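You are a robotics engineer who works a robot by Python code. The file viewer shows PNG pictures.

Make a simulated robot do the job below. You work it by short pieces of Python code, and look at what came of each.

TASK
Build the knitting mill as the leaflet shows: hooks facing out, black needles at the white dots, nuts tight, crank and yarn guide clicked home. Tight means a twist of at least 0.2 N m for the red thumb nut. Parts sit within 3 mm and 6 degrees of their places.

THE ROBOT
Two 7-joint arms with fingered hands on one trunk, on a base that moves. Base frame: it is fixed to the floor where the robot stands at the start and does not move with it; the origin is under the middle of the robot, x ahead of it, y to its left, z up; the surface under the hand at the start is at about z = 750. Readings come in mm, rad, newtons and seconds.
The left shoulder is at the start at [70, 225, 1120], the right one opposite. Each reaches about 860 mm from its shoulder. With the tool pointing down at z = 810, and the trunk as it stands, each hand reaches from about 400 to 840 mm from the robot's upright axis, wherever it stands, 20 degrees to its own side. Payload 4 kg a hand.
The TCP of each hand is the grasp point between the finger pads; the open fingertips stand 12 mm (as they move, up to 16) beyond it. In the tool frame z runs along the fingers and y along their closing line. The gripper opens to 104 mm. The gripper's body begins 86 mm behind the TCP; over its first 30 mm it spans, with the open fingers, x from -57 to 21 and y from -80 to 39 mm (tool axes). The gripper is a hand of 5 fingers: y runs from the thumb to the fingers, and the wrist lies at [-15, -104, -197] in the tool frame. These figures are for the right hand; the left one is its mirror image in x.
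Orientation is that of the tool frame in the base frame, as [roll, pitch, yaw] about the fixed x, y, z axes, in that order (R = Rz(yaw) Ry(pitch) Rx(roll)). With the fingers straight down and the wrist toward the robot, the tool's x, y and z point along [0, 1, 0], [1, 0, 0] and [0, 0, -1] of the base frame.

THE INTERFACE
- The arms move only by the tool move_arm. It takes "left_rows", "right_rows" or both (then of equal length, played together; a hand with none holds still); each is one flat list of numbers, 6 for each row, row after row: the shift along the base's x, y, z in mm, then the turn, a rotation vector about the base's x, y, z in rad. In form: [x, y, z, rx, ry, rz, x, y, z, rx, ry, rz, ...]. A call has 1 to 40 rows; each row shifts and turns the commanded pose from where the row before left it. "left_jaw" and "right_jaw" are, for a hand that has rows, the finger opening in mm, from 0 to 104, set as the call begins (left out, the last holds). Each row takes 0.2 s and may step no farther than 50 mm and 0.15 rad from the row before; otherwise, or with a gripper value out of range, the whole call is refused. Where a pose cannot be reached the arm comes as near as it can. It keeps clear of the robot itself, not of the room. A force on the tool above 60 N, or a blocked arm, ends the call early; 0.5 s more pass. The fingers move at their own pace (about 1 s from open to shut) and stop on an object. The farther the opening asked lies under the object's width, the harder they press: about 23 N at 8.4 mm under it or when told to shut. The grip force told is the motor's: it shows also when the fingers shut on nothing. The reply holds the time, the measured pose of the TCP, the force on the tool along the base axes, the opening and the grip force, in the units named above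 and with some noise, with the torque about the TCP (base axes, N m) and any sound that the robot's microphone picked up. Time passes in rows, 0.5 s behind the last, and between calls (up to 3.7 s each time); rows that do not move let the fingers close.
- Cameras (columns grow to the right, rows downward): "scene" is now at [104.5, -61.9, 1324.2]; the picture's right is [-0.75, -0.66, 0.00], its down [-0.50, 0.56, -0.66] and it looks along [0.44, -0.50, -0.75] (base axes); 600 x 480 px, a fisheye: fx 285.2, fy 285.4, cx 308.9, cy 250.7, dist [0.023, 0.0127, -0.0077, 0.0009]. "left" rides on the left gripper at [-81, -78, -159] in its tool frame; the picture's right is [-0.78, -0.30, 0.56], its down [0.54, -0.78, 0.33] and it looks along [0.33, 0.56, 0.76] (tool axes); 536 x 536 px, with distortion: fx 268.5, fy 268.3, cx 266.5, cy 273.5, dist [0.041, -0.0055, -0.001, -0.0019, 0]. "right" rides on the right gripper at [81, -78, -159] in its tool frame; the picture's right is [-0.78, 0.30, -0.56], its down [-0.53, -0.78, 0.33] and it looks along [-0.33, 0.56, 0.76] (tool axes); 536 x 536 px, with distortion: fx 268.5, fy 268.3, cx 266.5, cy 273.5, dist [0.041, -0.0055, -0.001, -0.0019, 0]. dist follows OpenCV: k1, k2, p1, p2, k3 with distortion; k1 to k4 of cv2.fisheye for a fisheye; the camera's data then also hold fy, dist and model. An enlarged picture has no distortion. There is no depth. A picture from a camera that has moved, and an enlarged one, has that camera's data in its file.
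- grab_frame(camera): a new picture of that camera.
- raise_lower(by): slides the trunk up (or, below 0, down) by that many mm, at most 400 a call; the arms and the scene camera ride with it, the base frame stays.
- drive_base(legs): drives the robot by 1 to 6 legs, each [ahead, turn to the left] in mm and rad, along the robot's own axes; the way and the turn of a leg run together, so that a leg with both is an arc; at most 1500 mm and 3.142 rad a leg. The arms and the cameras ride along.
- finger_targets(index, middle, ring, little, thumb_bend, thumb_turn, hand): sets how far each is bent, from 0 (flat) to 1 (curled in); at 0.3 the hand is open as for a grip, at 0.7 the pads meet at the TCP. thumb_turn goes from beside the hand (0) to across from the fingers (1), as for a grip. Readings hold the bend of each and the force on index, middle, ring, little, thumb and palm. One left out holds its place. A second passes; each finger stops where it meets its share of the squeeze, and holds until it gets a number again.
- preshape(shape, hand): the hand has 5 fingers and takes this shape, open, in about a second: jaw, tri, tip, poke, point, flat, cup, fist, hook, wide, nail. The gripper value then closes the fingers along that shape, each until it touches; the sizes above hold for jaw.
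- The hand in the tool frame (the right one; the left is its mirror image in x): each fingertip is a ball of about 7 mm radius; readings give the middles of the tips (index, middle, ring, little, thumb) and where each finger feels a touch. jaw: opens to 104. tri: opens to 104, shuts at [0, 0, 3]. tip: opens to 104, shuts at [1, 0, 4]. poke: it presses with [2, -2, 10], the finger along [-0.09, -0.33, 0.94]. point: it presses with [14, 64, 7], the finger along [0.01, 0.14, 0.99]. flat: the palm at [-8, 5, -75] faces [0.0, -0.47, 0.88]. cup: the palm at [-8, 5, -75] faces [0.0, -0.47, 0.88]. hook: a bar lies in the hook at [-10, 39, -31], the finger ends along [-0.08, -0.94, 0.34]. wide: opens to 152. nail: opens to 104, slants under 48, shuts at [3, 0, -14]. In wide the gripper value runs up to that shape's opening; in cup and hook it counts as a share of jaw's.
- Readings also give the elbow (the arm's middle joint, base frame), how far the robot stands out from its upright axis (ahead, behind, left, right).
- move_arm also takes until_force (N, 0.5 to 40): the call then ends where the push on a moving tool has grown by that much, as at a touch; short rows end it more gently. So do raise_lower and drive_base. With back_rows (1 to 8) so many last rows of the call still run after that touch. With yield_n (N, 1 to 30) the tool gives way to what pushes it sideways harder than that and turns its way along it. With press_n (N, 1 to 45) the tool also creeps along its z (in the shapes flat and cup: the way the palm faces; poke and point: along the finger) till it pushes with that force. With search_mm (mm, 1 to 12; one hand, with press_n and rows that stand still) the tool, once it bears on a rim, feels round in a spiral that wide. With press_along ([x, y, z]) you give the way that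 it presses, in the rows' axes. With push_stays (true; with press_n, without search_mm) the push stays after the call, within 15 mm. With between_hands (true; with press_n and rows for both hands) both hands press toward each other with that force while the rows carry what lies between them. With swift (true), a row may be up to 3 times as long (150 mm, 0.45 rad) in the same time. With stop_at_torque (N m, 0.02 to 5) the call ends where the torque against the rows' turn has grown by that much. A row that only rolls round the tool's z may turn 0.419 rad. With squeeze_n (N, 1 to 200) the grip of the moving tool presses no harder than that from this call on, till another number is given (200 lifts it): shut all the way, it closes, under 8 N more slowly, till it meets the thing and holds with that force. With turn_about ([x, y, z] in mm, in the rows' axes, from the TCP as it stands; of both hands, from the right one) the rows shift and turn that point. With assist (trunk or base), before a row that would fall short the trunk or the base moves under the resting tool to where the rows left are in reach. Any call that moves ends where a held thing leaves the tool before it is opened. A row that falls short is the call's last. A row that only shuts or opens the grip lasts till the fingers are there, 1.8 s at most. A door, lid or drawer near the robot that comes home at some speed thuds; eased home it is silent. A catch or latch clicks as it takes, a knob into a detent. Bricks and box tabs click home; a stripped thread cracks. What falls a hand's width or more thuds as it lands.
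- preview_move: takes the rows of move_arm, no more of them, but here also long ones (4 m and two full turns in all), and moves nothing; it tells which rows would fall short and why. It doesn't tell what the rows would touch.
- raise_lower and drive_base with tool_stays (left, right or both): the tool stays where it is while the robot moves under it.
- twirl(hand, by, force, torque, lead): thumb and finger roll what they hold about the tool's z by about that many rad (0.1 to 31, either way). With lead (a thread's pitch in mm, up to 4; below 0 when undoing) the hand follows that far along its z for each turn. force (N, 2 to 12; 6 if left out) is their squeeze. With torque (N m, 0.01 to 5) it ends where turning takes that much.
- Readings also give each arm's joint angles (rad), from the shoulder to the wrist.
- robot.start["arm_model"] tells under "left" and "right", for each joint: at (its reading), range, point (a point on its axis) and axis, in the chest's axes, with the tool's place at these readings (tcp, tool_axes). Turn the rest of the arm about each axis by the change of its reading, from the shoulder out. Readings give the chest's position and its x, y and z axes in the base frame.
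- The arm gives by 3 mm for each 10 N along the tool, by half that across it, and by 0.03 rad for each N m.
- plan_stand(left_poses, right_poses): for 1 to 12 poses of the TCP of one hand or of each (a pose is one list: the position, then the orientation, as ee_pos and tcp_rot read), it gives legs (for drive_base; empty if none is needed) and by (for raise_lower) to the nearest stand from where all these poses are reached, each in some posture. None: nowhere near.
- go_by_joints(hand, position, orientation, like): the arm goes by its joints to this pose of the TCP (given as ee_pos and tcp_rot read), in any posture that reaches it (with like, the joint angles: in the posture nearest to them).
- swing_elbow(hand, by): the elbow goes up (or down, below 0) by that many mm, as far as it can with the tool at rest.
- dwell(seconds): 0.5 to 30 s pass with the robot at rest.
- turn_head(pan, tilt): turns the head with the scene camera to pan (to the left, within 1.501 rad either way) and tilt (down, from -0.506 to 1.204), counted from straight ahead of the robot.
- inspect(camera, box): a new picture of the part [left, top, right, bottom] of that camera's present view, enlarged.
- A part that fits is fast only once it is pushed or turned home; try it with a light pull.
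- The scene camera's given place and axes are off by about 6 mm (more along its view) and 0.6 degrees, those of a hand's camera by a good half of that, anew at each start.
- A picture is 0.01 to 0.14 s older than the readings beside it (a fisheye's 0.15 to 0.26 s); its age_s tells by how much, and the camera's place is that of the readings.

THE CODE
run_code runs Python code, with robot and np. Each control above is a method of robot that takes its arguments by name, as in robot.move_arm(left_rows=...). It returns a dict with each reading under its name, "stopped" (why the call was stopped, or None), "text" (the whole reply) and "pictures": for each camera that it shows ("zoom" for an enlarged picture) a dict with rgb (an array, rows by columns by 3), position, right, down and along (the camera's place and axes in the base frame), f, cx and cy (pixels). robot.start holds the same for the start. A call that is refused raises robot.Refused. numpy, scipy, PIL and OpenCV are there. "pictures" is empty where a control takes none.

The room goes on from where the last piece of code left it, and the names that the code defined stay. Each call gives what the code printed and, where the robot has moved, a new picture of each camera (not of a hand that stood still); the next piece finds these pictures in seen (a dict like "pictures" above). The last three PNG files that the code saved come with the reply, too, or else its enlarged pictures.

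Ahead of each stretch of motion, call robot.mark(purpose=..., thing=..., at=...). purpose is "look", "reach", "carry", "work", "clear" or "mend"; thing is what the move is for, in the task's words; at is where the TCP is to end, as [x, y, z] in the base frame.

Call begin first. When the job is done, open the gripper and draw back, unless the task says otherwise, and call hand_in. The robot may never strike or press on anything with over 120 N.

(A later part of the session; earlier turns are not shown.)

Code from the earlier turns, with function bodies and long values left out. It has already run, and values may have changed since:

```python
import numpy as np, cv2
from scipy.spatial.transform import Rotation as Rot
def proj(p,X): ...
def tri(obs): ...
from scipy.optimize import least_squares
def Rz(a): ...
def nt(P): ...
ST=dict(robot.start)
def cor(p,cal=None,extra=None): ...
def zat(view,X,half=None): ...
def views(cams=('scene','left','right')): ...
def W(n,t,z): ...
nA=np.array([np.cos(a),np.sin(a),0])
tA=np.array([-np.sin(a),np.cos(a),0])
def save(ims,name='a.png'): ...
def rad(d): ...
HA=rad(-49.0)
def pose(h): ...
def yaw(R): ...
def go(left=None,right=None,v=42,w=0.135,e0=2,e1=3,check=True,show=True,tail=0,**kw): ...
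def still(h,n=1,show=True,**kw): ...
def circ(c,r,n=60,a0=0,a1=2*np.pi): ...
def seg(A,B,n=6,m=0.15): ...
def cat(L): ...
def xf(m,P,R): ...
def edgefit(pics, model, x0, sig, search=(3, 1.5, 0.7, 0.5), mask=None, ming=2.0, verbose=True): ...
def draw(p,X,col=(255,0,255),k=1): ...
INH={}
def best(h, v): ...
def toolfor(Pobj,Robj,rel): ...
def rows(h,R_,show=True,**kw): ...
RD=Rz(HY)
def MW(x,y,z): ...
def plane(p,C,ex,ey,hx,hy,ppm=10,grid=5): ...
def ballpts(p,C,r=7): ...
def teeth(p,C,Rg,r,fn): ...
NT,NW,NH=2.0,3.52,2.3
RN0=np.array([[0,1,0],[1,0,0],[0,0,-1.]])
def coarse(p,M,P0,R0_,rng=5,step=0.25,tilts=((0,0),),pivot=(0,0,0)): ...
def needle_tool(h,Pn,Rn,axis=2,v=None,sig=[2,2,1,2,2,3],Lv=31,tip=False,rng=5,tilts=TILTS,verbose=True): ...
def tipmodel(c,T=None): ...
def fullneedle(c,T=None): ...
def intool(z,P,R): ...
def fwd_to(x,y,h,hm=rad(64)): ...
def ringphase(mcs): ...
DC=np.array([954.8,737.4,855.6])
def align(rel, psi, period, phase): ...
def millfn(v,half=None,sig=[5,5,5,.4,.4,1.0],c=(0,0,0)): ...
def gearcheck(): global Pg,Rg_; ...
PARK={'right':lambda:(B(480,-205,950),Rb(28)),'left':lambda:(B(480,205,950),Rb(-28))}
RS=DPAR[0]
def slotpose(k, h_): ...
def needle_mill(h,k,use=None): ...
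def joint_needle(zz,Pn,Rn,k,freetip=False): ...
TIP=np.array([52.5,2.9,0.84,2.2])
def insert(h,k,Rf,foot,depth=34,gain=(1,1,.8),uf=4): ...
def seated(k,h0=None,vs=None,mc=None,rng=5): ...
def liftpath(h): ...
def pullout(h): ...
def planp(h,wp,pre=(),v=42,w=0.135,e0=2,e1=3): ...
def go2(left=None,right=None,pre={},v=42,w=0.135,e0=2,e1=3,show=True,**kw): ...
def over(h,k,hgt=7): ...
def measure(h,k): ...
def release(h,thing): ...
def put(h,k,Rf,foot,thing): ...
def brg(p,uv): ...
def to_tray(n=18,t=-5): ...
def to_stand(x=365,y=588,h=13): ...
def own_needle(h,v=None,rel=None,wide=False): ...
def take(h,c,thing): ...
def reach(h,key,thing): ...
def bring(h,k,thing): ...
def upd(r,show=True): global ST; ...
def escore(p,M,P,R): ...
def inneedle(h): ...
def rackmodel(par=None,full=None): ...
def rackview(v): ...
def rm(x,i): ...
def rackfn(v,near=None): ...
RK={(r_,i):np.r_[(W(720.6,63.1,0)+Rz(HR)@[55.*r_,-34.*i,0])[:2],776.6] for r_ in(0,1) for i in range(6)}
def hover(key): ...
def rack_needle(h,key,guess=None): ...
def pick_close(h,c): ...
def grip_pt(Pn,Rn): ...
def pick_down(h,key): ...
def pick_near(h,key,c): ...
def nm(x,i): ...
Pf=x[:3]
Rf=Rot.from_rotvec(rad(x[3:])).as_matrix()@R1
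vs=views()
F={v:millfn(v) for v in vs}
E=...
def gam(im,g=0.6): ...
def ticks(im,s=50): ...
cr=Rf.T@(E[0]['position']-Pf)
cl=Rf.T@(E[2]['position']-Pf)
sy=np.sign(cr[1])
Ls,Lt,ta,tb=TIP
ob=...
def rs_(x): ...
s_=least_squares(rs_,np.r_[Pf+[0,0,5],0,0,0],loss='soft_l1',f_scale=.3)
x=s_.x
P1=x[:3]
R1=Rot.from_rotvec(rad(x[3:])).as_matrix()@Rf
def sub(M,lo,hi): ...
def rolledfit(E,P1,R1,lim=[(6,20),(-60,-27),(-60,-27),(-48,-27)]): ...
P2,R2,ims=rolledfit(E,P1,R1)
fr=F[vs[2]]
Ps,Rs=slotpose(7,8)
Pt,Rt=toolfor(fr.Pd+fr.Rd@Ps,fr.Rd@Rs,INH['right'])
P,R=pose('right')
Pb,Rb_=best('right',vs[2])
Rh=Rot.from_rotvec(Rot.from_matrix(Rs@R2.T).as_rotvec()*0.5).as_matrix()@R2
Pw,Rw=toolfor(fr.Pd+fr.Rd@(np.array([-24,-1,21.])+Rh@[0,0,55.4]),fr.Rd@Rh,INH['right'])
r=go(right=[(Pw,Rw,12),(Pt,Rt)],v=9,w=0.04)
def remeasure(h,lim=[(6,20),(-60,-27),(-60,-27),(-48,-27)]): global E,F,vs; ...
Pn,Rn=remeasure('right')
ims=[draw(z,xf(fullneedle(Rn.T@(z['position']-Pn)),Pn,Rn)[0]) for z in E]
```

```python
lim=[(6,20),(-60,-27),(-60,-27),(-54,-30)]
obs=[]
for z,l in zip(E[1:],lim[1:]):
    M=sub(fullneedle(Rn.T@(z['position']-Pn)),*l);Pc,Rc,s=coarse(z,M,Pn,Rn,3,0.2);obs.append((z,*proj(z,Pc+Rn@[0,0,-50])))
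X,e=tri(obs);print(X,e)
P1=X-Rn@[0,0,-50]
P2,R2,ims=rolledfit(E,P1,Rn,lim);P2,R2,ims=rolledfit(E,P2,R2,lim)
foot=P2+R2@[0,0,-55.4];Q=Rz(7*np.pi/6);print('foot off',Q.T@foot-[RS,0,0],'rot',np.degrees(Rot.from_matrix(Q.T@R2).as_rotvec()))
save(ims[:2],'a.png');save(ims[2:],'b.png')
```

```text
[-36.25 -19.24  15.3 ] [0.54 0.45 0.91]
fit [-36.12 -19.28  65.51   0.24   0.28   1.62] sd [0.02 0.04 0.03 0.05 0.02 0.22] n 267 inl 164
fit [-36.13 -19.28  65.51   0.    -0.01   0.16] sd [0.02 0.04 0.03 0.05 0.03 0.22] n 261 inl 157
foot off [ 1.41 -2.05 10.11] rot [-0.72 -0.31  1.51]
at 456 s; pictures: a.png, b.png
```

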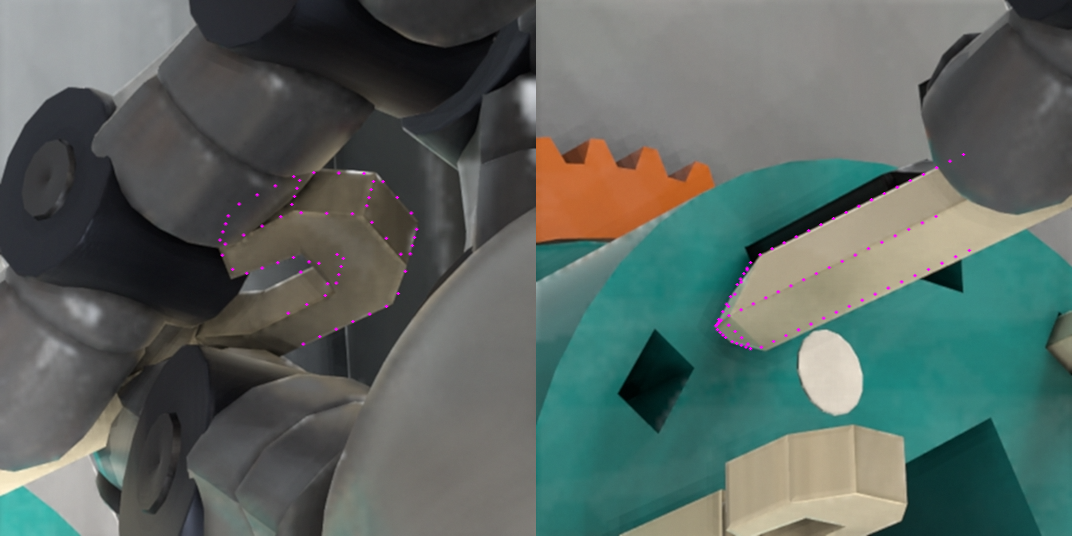

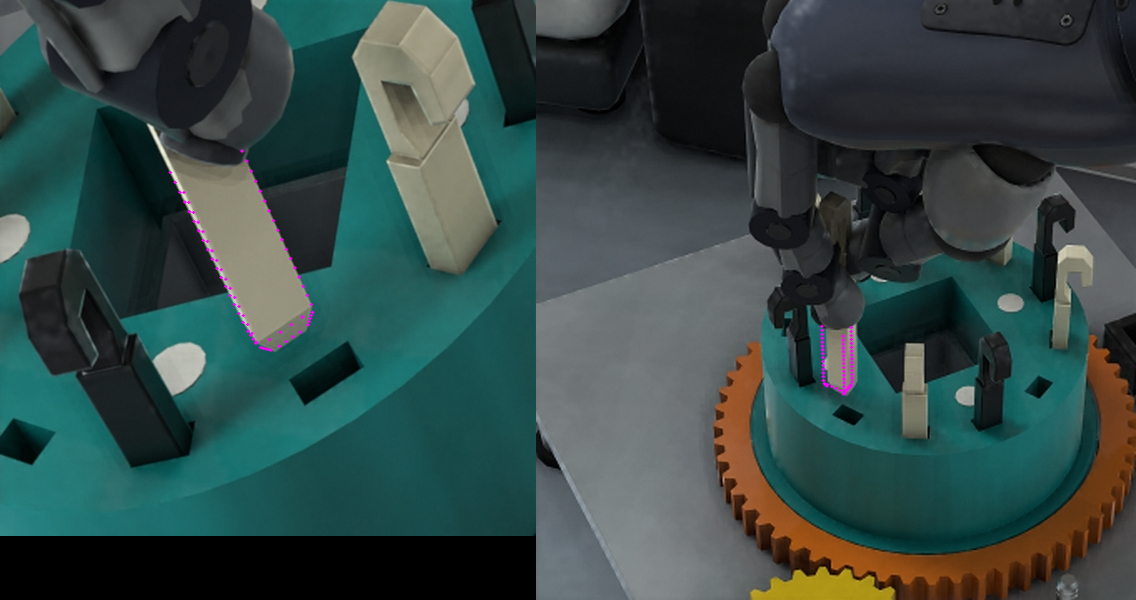

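```python
robot.mark(purpose='carry',thing='white needle',at=(pose('right')[0]+[0,0,-26]).tolist())
r=insert('right',7,R2,foot+[0.2,-0.1,0],depth=17,uf=3);print(r['right_fingertips'])
vs=views();save([zat(vs[0],MW(-34,-20,25),35)['rgb'],zat(vs[1],MW(-34,-20,20),50)['rgb'],zat(vs[2],MW(-34,-20,20),60)['rgb']],'a.png')
```

```text
t=459.0 stopped=None base=[366.4, 599.4, 0.243] chest=[363.0, 596.3, 1120.8]
 right: [916.9, 749.1, 881.9] yaw=84.1 tilt=18.9 F=[-0.1, 0.6, 0.5] T=[-0.02, 0.01, -0.03] gap=0.2 grip=13.9 ff=[11.0, 0.0, 0.0, 0.1, 11.3, 0.0] q=[1.21, 0.57, -1.32, 1.7, 1.25, -0.71, -0.17]
 right joints allow a turn about the tool's z of: [2.967, -2.793]
went down 28.0 depth about 17.9
[[6.9, -1.5, 1.4], [-7.2, -2.1, -59.1], [-25.4, -3.5, -66.5], [-37.5, -6.0, -70.7], [-7.1, 2.1, -1.2]]
at 459 s; pictures: scene, right, a.png
```

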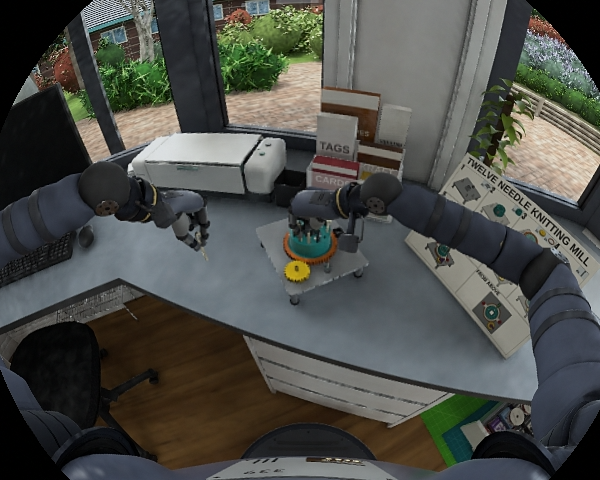

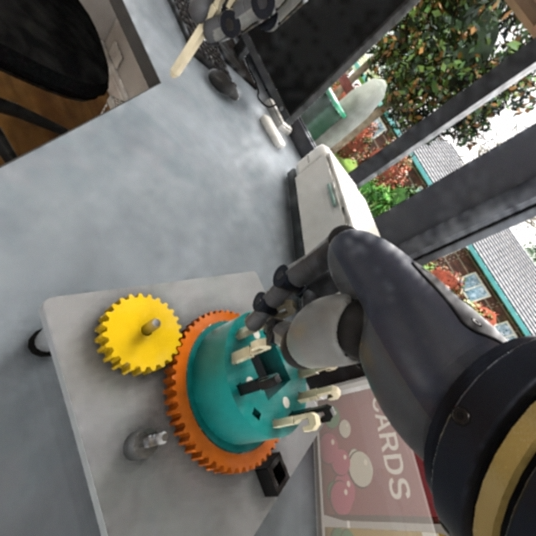

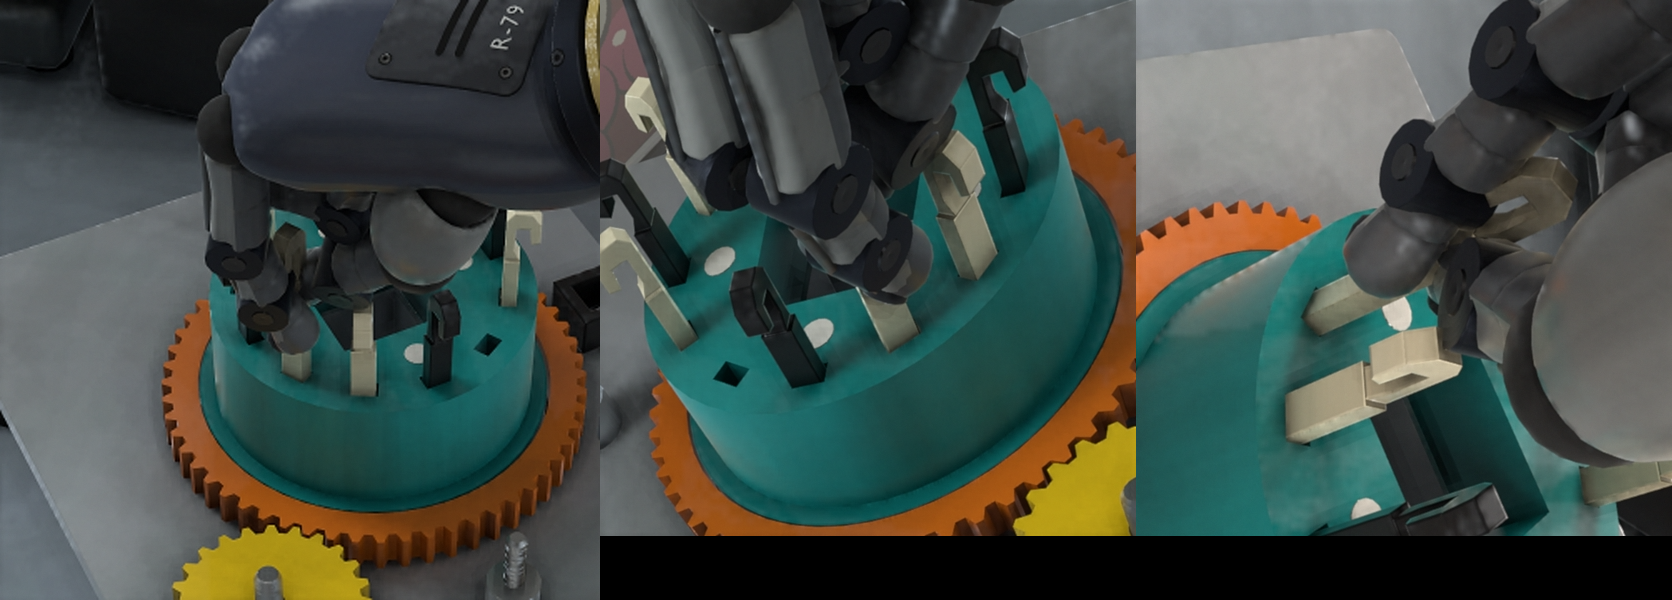

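```python
robot.mark(purpose='clear',thing='white needle',at=PARK['right']()[0].tolist())
r=still('right',2,jaw=11)
vs=views();save([zat(vs[0],MW(-34,-20,25),35)['rgb'],zat(vs[1],MW(-34,-20,20),50)['rgb'],zat(vs[2],MW(-34,-20,20),60)['rgb']],'a.png')
```

```text
t=460.5 stopped=None base=[366.5, 599.4, 0.243] chest=[363.6, 598.6, 1120.2]
 right: [918.8, 752.8, 887.1] yaw=84.2 tilt=19.0 F=[8.6, 8.6, 8.7] T=[-0.28, 0.08, 0.26] gap=8.1 grip=0.0 ff=[6.6, 0.0, 0.0, 0.0, 21.0, 0.1] q=[1.22, 0.57, -1.32, 1.7, 1.26, -0.72, -0.18]
 right joints allow a turn about the tool's z of: [2.967, -2.793]
 tips [[0.9, 9.0, 2.8], [-8.1, -3.1, -48.4], [-24.7, -7.3, -56.7], [-37.0, -7.9, -61.5], [-2.4, -8.4, 1.9]]
at 461 s; pictures: scene, right, a.png
```

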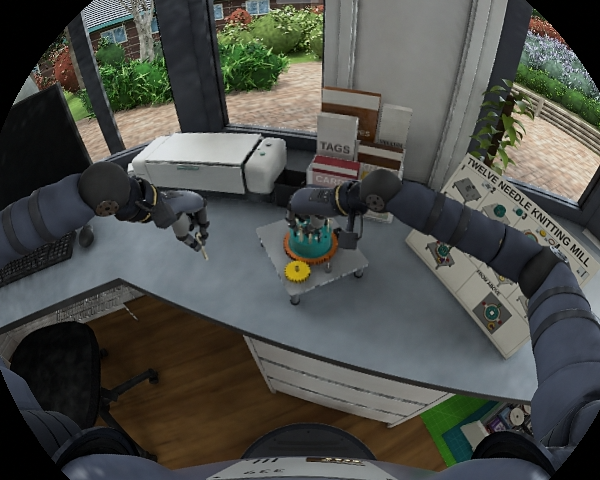

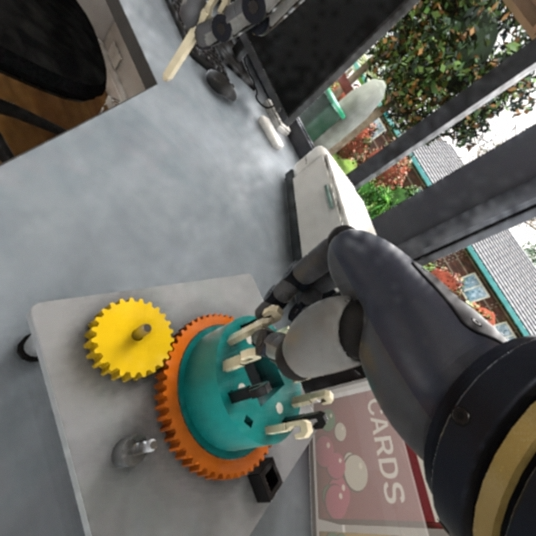

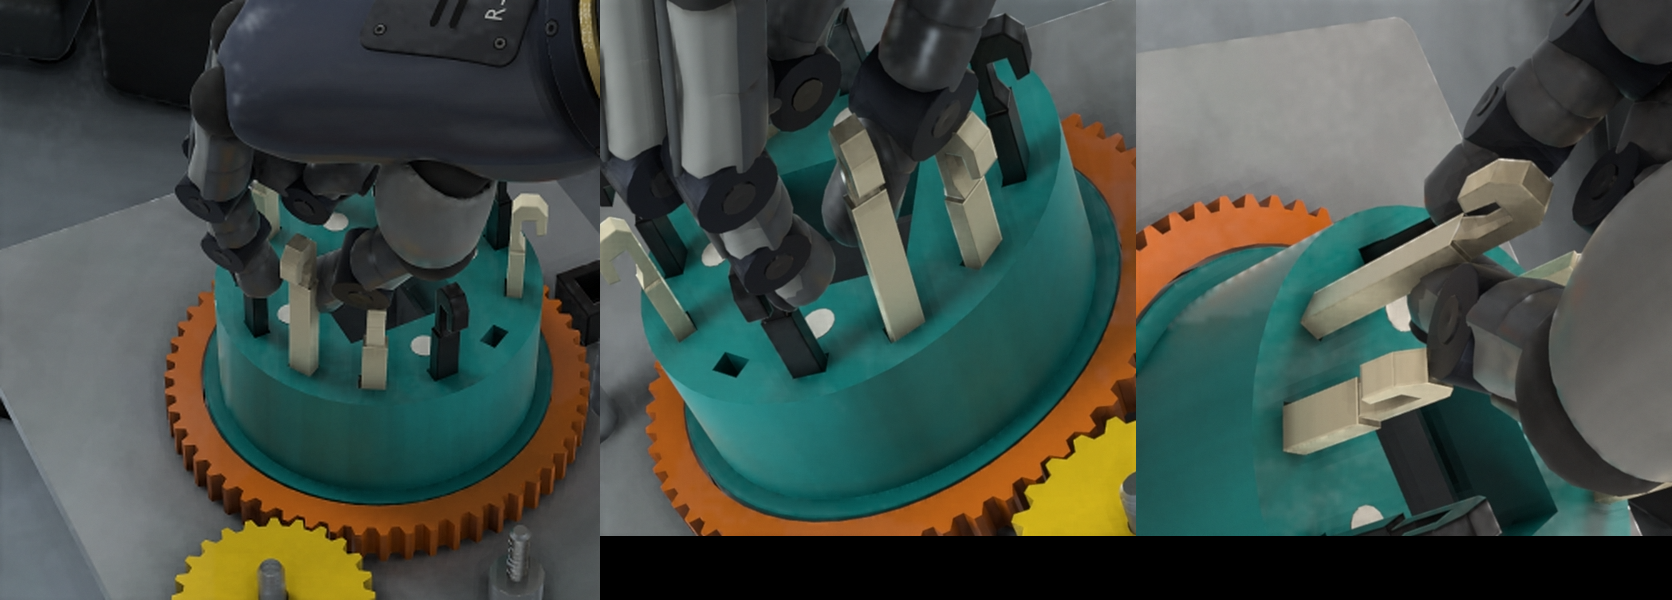

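```python
robot.mark(purpose='clear',thing='white needle',at=PARK['right']()[0].tolist())
r=rows('right',[RD@np.array(a) for a in [[2,0,2.5],[3,0,2.5],[2,.5,4],[1,1,6]]])
print(r['right_fingertips'])
vs=views();save([zat(vs[0],MW(-34,-20,25),35)['rgb'],zat(vs[1],MW(-34,-20,20),50)['rgb'],zat(vs[2],MW(-34,-20,20),60)['rgb']],'a.png')
```

```text
t=461.8 stopped=None base=[366.4, 599.4, 0.243] chest=[363.6, 598.7, 1120.2]
 right: [925.7, 746.9, 901.2] yaw=83.8 tilt=19.2 F=[9.1, 8.3, 5.1] T=[0.06, -0.04, 0.03] gap=12.5 grip=0.1 ff=[0.0, 0.0, 0.0, 0.0, 13.1, 0.1] q=[1.24, 0.58, -1.3, 1.7, 1.29, -0.73, -0.2]
 right joints allow a turn about the tool's z of: [2.967, -2.793]
[[-1.7, 21.7, 5.8], [-8.1, -3.2, -46.5], [-24.7, -7.3, -56.7], [-37.0, -7.9, -61.5], [5.7, -16.6, 4.3]]
at 463 s; pictures: scene, right, a.png
```

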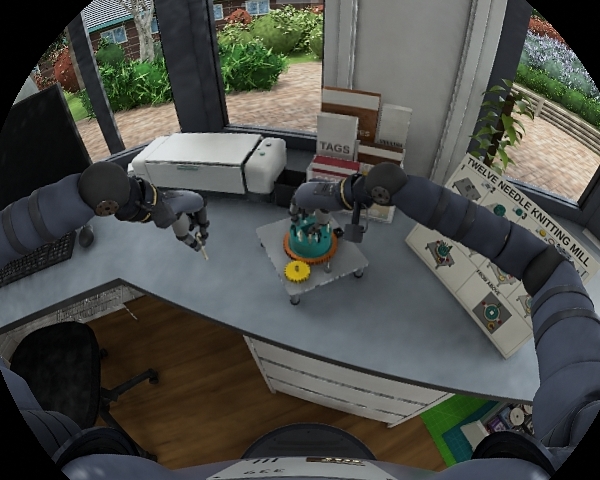

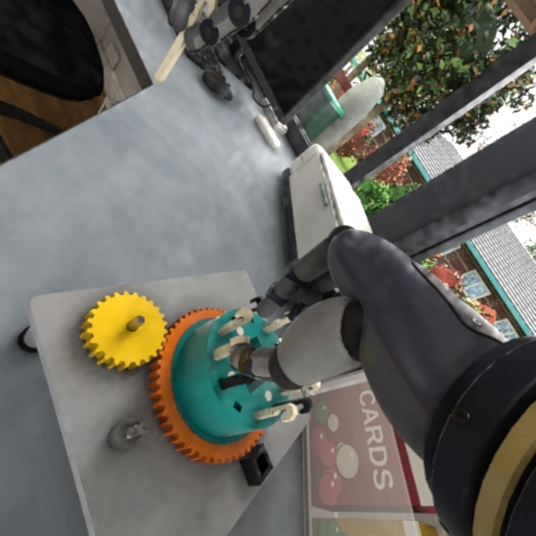

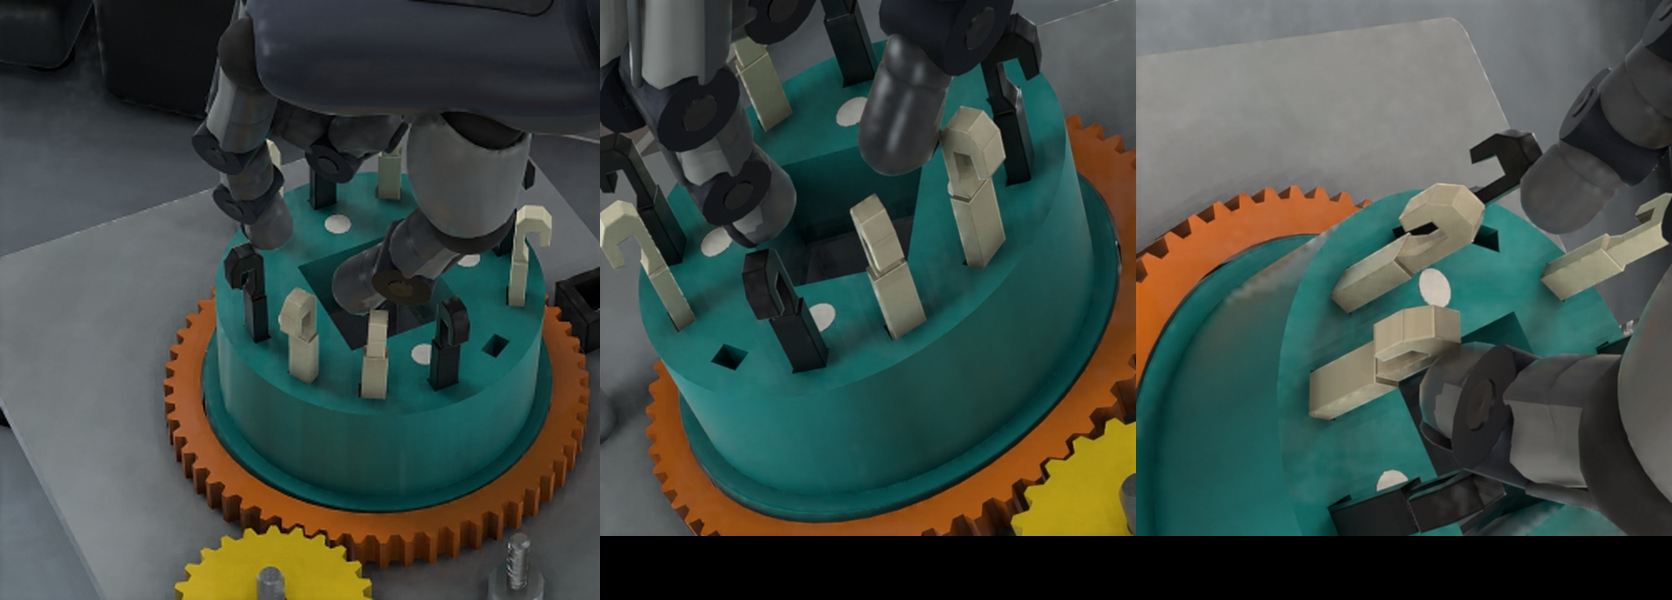

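```python
P,R=pose('right');Pp,Rp=PARK['right']()
print(Pp,np.degrees(yaw(Rp)))
pre=[[3,3,3],[3,3,7],[1,1,14]]
r=go2(right=[(P+[7,7,62],None,20),(Pp,Rp)],pre={'right':pre},e0=1,w=0.14,right_jaw=11)
print(r['right_fingertips'])
vs=views();F={v:millfn(v) for v in vs}
for v in vs: print(v,(F[v].Pd-DC).round(1),np.degrees(Rot.from_matrix(RD.T@F[v].Rd).as_rotvec()).round(1))
save([F[v].im for v in vs],'a.png')
```

```text
[878.6  513.83 950.  ] 41.7680535987578
t=466.6 stopped=None base=[366.4, 599.4, 0.243] chest=[362.3, 596.9, 1119.8]
 right: [876.9, 510.7, 947.1] yaw=42.1 tilt=0.4 F=[-0.3, 0.2, 0.3] T=[-0.04, -0.02, 0.0] gap=11.6 grip=0.0 ff=[0.0, 0.0, 0.1, 0.0, 0.1, 0.1] q=[1.36, 1.16, -1.24, 2.19, 1.25, -1.18, 0.57]
 right joints allow a turn about the tool's z of: [2.618, -3.491]
[[1.0, 13.0, 3.8], [-8.1, -3.2, -46.5], [-24.7, -7.3, -56.7], [-37.0, -7.9, -61.5], [-0.3, -12.8, 3.1]]
s135 [-1.7  0.4  0.4] [-0.1  0.  -0. ]
l135 [-0.8  0.9 -0.3] [-0.1 -0.1 -0.2]
r135 [-1.4 -0.1 -1.1] [ 0.  -0.2  0. ]
at 467 s; pictures: scene, right, a.png
```

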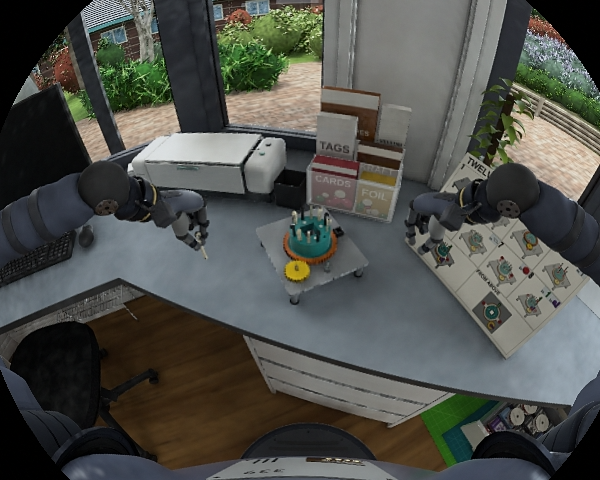

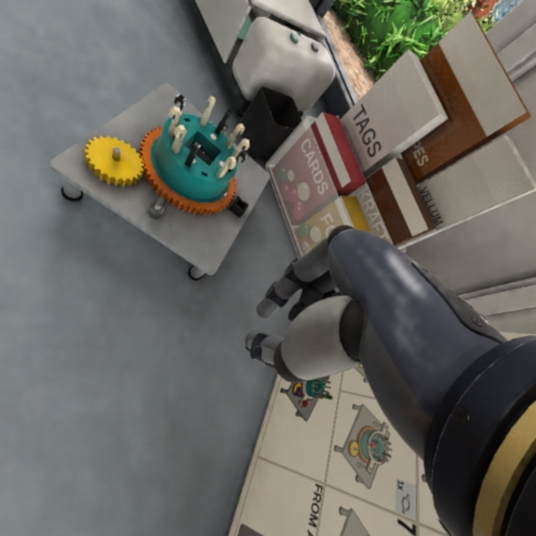

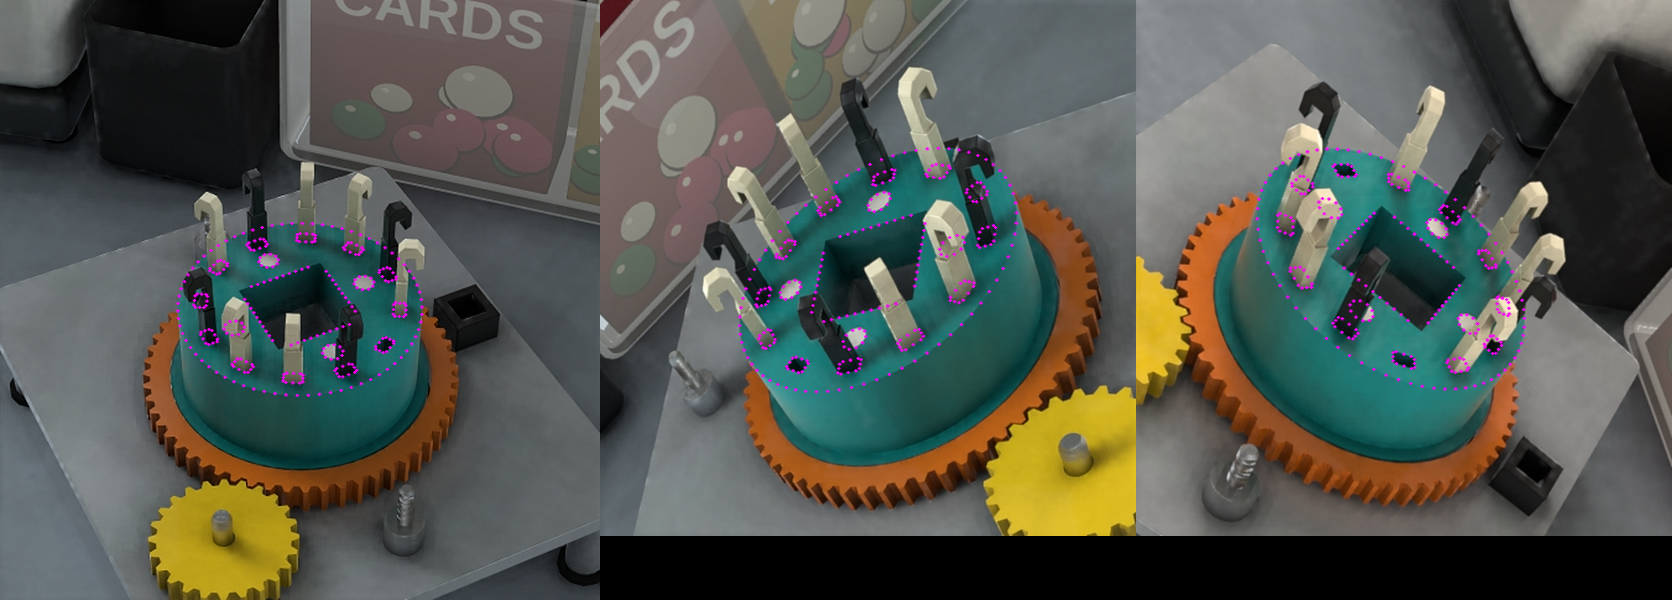

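```python
print(ST['left_fingertips'],ST['left_finger forces'],ST['left_grip_force'])
im=inneedle('left')
ft=ST['left_fingertips']
if abs(ft[0][0]-ft[4][0])<5 and abs(np.degrees(Rot.from_matrix(RN0.T@INH['left'][1]).as_rotvec())[2])<16:
    Rf,foot,im=bring('left',10,'white needle');print(ST['left_fingertips'])
save([im],'a.png')
```

```text
[[-1.1, 4.9, 3.7], [8.8, -3.2, -57.3], [25.6, -4.8, -66.2], [36.5, -5.2, -70.7], [0.0, -8.0, 3.0]] [13.3, 0.0, 0.0, 0.0, 12.8, 0.1] 14.0
left needle in hand [ 0.19 -0.   -6.46] rot [-0.26 -0.37 -7.12] 2.44
left needle in hand [-0.03 -0.34 -6.51] rot [-0.02 -0.8  -5.24] 2.48
None [1.532, 0.089, -1.524, 0.808, 2.129, -1.44, -1.386]
left needle in hand [ 0.3  -0.26 -6.59] rot [-0.19 -0.24 -6.31] 2.64
coarse [-0.89  1.58 -0.98] [0.32 0.11 0.25]
fit [ 18.29 -33.39  63.04  -0.27  -0.81   0.74] sd [0.01 0.01 0.02 0.02 0.02 0.16] n 639 inl 329
foot off (radial,tangential,height) [-1.79 -0.4   7.65] rot err deg [ 0.47  0.03 -0.19]
[[-1.1, 4.9, 3.7], [8.8, -3.2, -57.3], [25.6, -4.8, -66.2], [36.5, -5.2, -70.7], [0.0, -8.0, 3.0]]
at 470 s; pictures: scene, left, a.png
```

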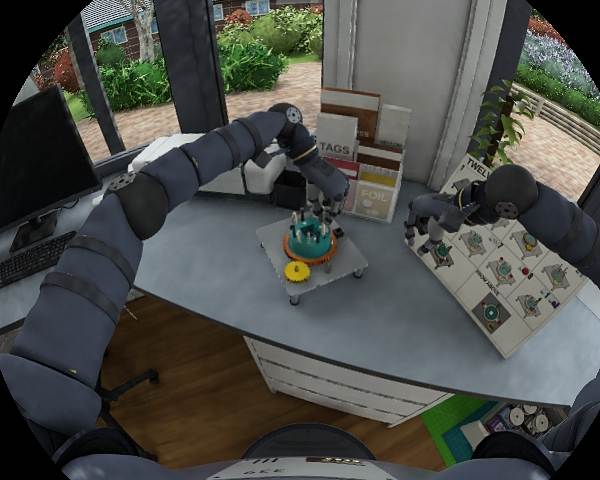

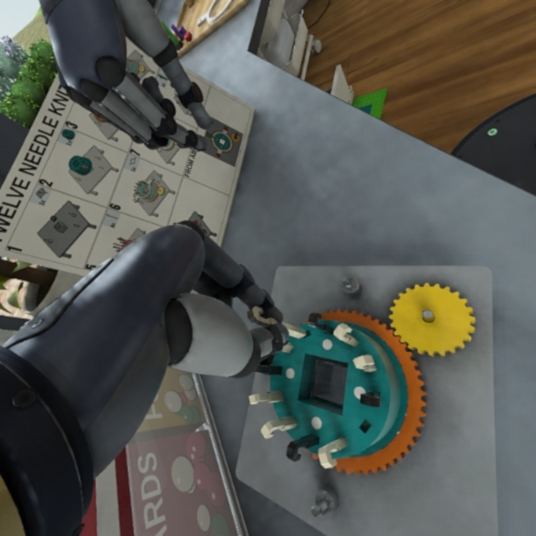

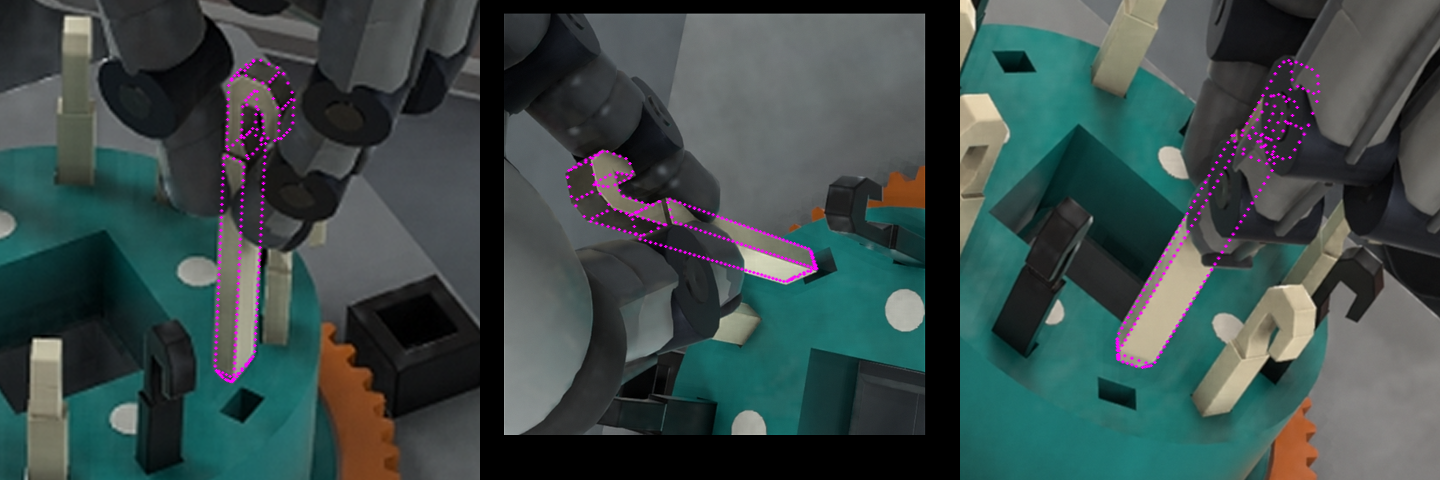

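```python
put('left',10,Rf,foot,'white needle')
vs=views();F={v:millfn(v) for v in vs}
ZZ=[F[v](zat(v,MW(0,0,5),h_)) for v,h_ in zip(vs,(50,75,75))]
save([z['rgb'] for z in ZZ],'a.png')
```

```text
t=473.5 stopped=None base=[366.4, 599.4, 0.243] chest=[363.8, 597.4, 1122.0]
 left: [940.8, 697.9, 868.8] yaw=-104.4 tilt=0.8 F=[0.1, 0.0, -0.1] T=[-0.03, -0.02, 0.01] gap=0.0 grip=14.0 ff=[13.2, 0.0, 0.0, 0.0, 13.1, 0.0] q=[1.46, 0.07, -1.52, 0.77, 2.09, -1.41, -1.43]
 left joints allow a turn about the tool's z of: [0.349, -3.491]
went down 43.8 depth about 36.2
at 479 s; pictures: scene, left, a.png
```

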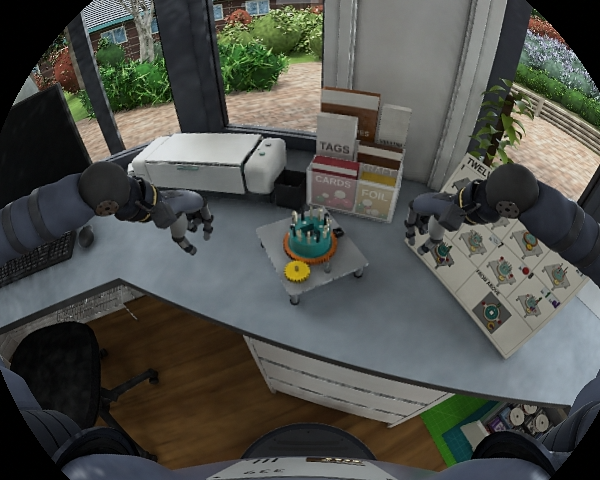

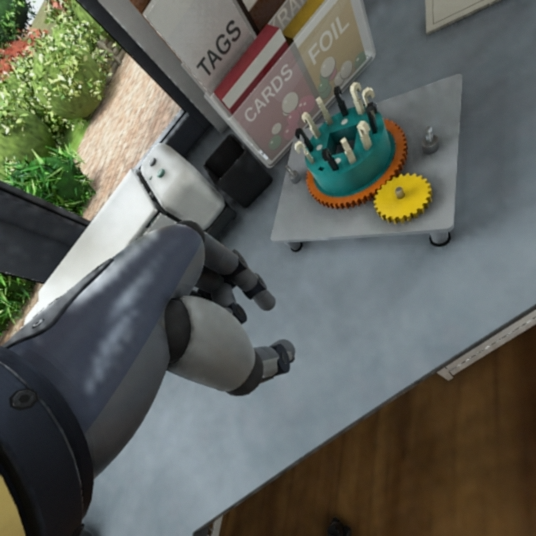

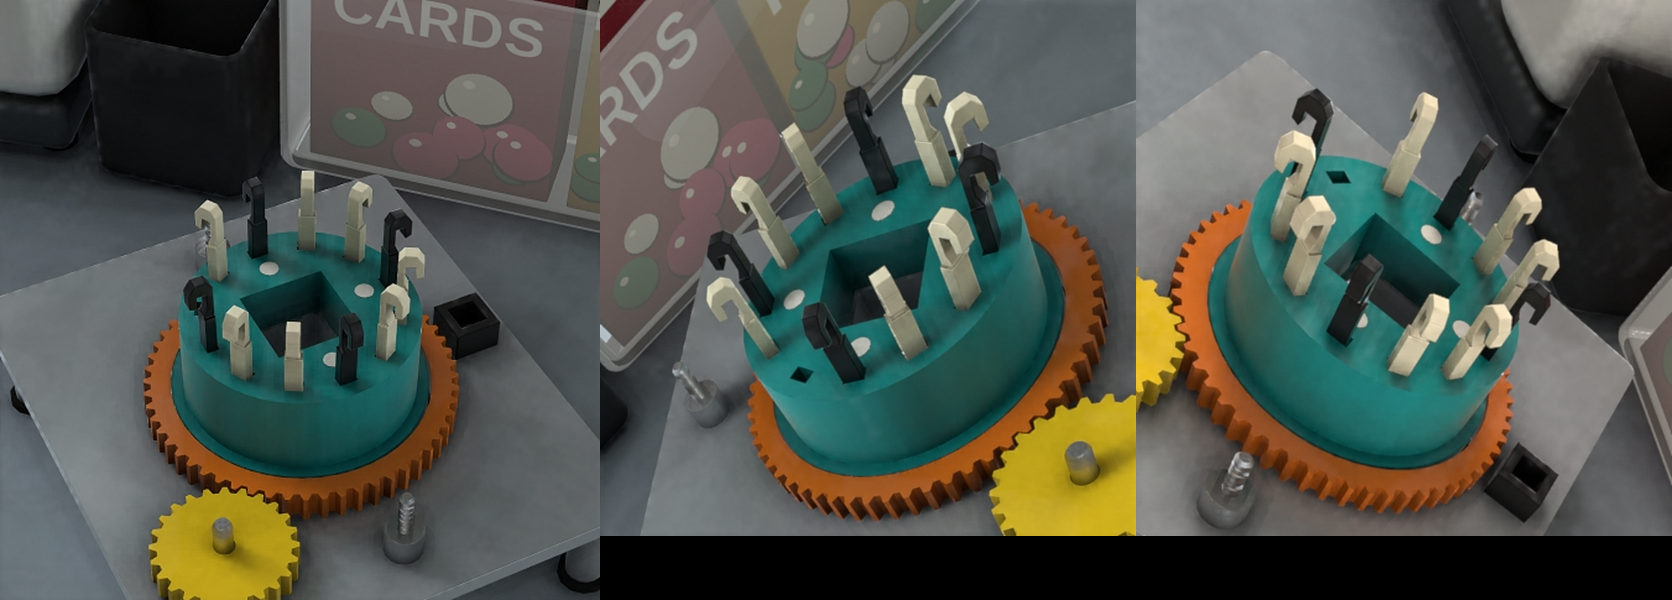

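```python
print(nt(RK[0,5]))
robot.mark(purpose='reach',thing='white needle',at=(RK[0,5]+[0,0,29]).tolist())
to_tray(n=15,t=-10)
vs=views()
ims=[zat(vs[0],W(640,220,764),75)['rgb'],zat(vs[1],W(620,238,764),130)['rgb'],zat(vs[2],RK[0,5],60)['rgb']]
save(ims,'a.png')
```

```text
[ 725.35 -106.83  776.6 ]
at tray [  13.93   -8.67 1119.7 ] -48.1 None
at 489 s; pictures: scene, right, left, a.png
```

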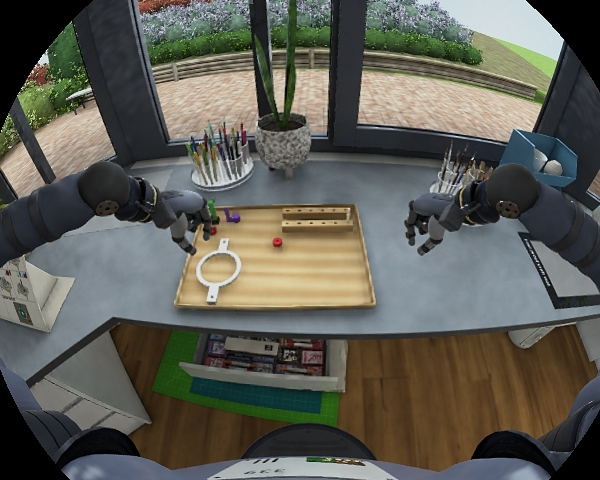

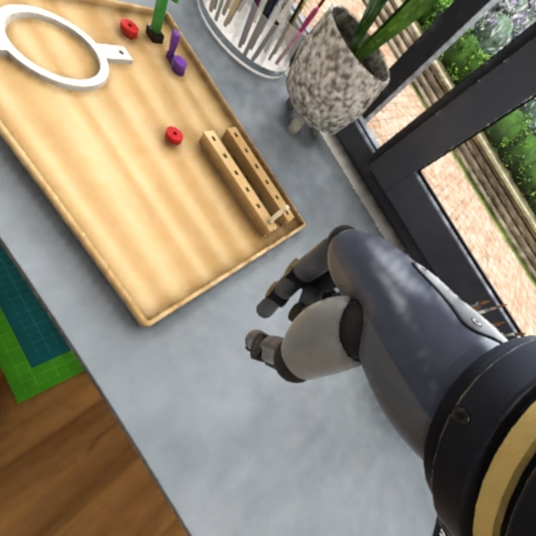

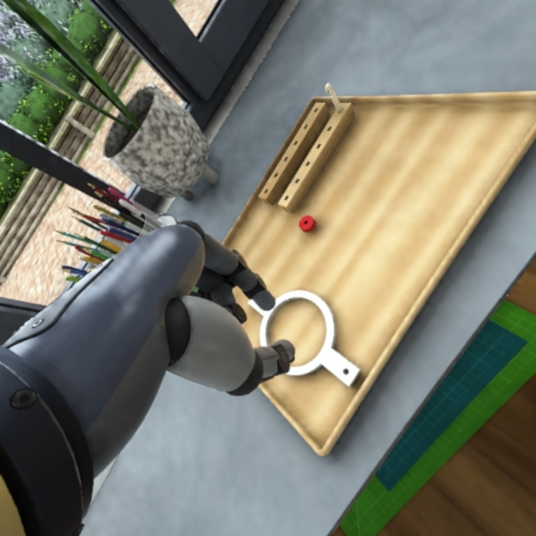

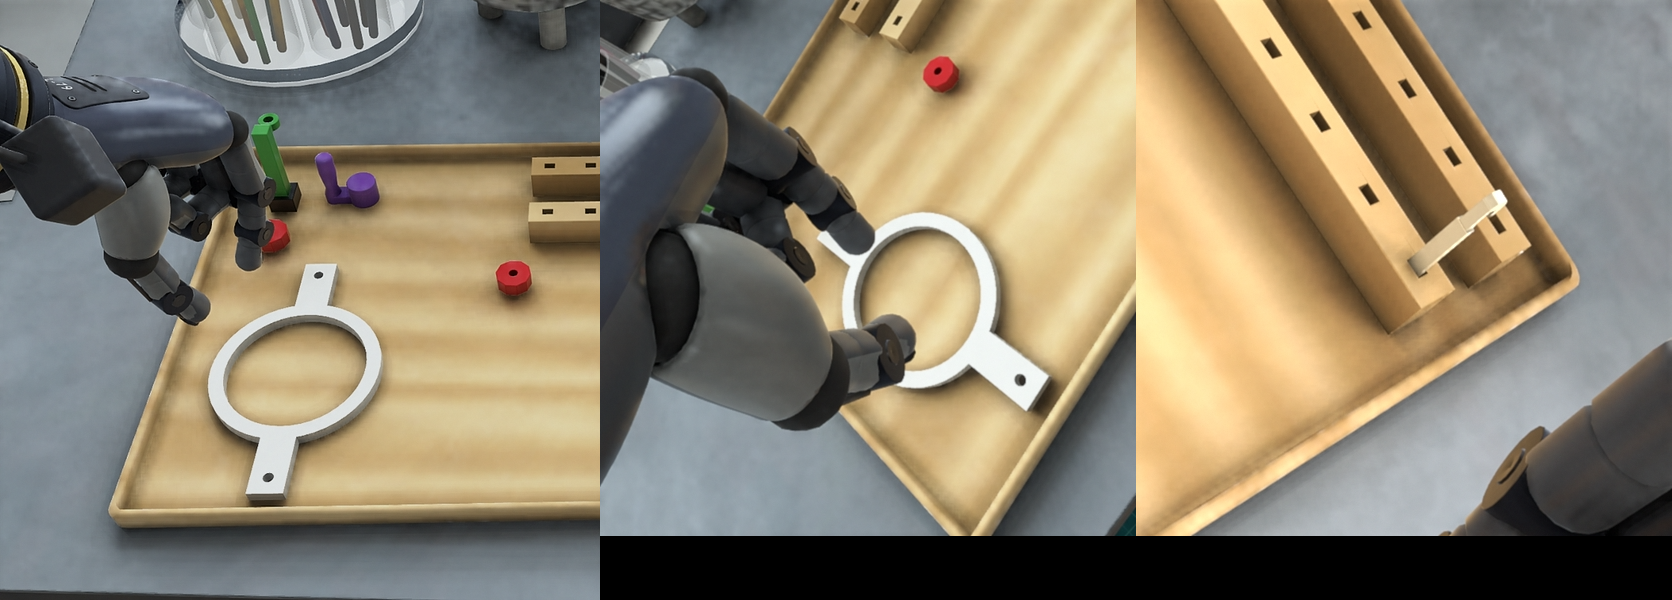

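```python
try:
    FR={v:rackfn(v) for v in vs}
except Exception as e: print(e)
C0=W(574,236,764)
ZR=[cor(zat(vs[0],C0,45)),cor(zat(vs[1],C0,75)),cor(zat(vs[2],C0,75))]
save([z['rgb'] for z in ZR],'a.png')
save([plane(z,C0,nA,tA,115,75,ppm=2.8,grid=10) for z in ZR],'b.png')
```

```text
at 489 s; pictures: a.png, b.png
```

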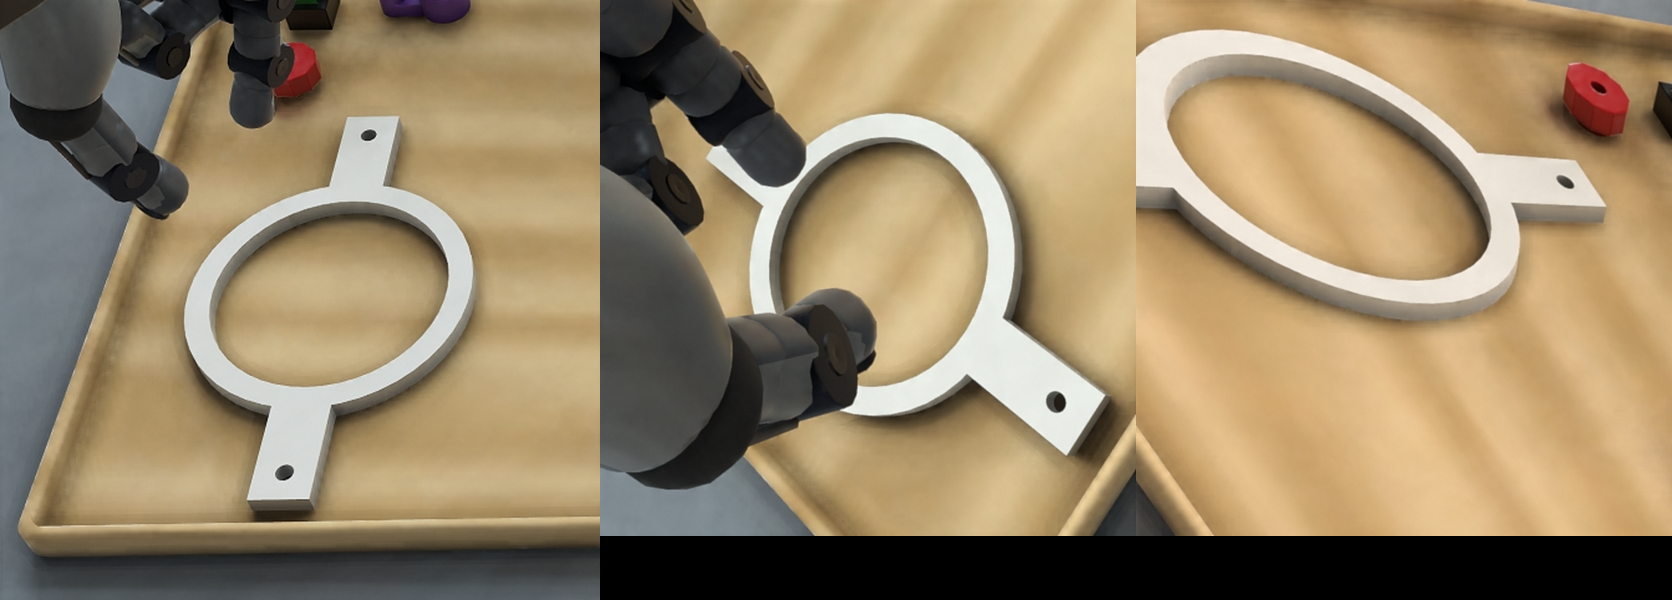

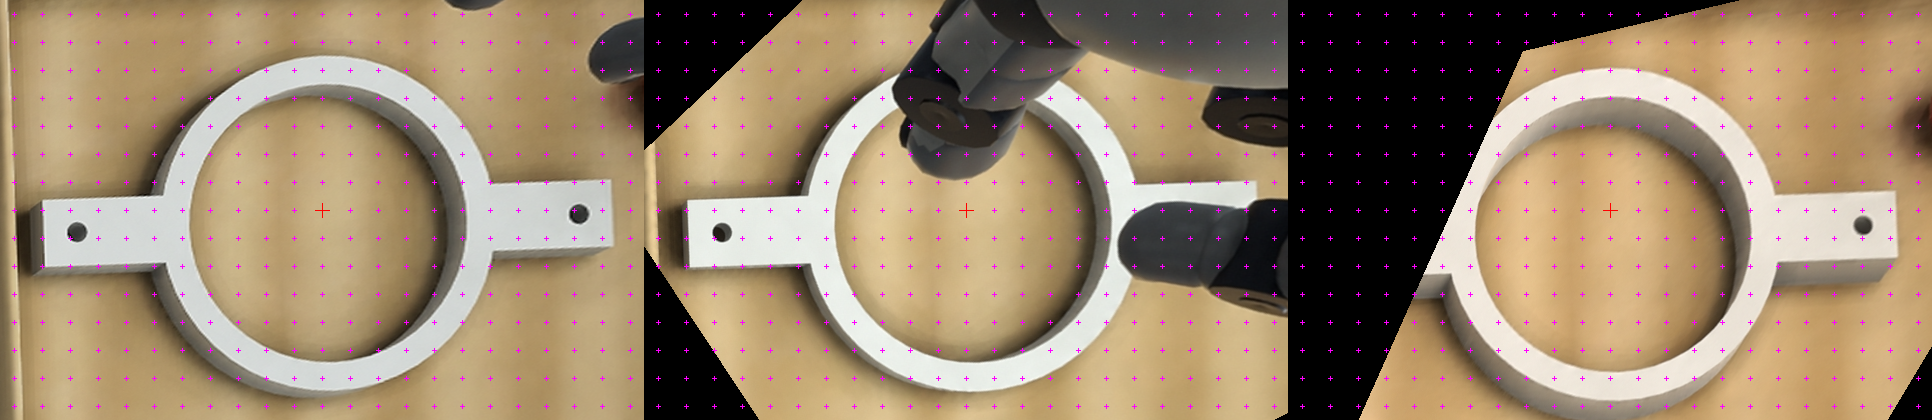

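```python
CL=np.array([49.5,60,12,101.5,89.45,3.4,7.5]) # ri, ro, ear half width, ear end, hole distance, hole r, thickness
def clampmodel(c,T=None,bottom=True,part=None):
    ri,ro,hw,le,hd,hr,th=CL if T is None else T;a0=np.arcsin(12/60);L=[circ([0,0,0],ri,70)]
    for s in(0,np.pi): L.append(circ([0,0,0],ro,32,s+a0+.03,s+np.pi-a0-.03))
    for s in(1,-1):
        L+=[circ([s*hd,0,0],hr,14),seg([s*le,-hw,0],[s*le,hw,0],9)]
        for y in(1,-1):
            L.append(seg([s*60,y*hw,0],[s*le,y*hw,0],12,.06))
            if bottom and c[1]*y>60: L.append(seg([s*62,y*hw,-th],[s*le,y*hw,-th],12,.06))
        if bottom and c[0]*s>150: L.append(seg([s*le,-hw,-th],[s*le,hw,-th],9))
    if bottom:
        az=np.arctan2(c[1],c[0]);L.append(circ([0,0,-th],ri,24,az+np.pi-1,az+np.pi+1))
    return cat(L)
Rc0=Rz(HA+rad(2));Pc0=W(576,231.5,764)
fits=[]
for z in ZR:
    c=Rc0.T@(z['position']-Pc0);P1,R1,s=coarse(z,clampmodel(c,bottom=False),Pc0,Rc0,7,0.5);fits.append(P1)
def m_(x,i):
    c=Rc0.T@(ZR[i]['position']-Pc0);T=x[10:].copy()
    return xf(clampmodel(c,T),x[3*i:3*i+3],Rz(rad(x[9]))@Rc0)
x=edgefit(ZR,m_,np.r_[np.concatenate(fits),0,CL],[3]*9+[2]+[1,1,1,1,.02,.5,2],search=(2,1.5,1,.6,.5))
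CL=x[10:].copy();print(CL,[nt(x[3*i:3*i+3]) for i in range(3)],2+x[9])
PC=(x[0:3]+x[3:6]+x[6:9])/3;RC=Rz(rad(x[9]))@Rc0
save([draw(z,m_(x,i)[0]) for i,z in enumerate(ZR)],'a.png')
```

```text
fit [ 551.49 -282.71  765.31  552.22 -283.32  764.71  550.24 -284.57  762.88    0.02   49.36   59.67   12.01  101.48   89.45    3.34    7.86] sd [0.15 0.05 0.18 0.06 0.03 0.11 0.16 0.04 0.13 0.01 0.02 0.02 0.01 0.03 0.02 0.01 0.02] n 723 inl 690
[ 49.36  59.67  12.01 101.48  89.45   3.34   7.86] [array([575.17, 230.74, 765.31]), array([576.12, 230.89, 764.71]), array([575.76, 228.58, 762.88])] 2.0240676100080255
at 489 s; pictures: a.png
```

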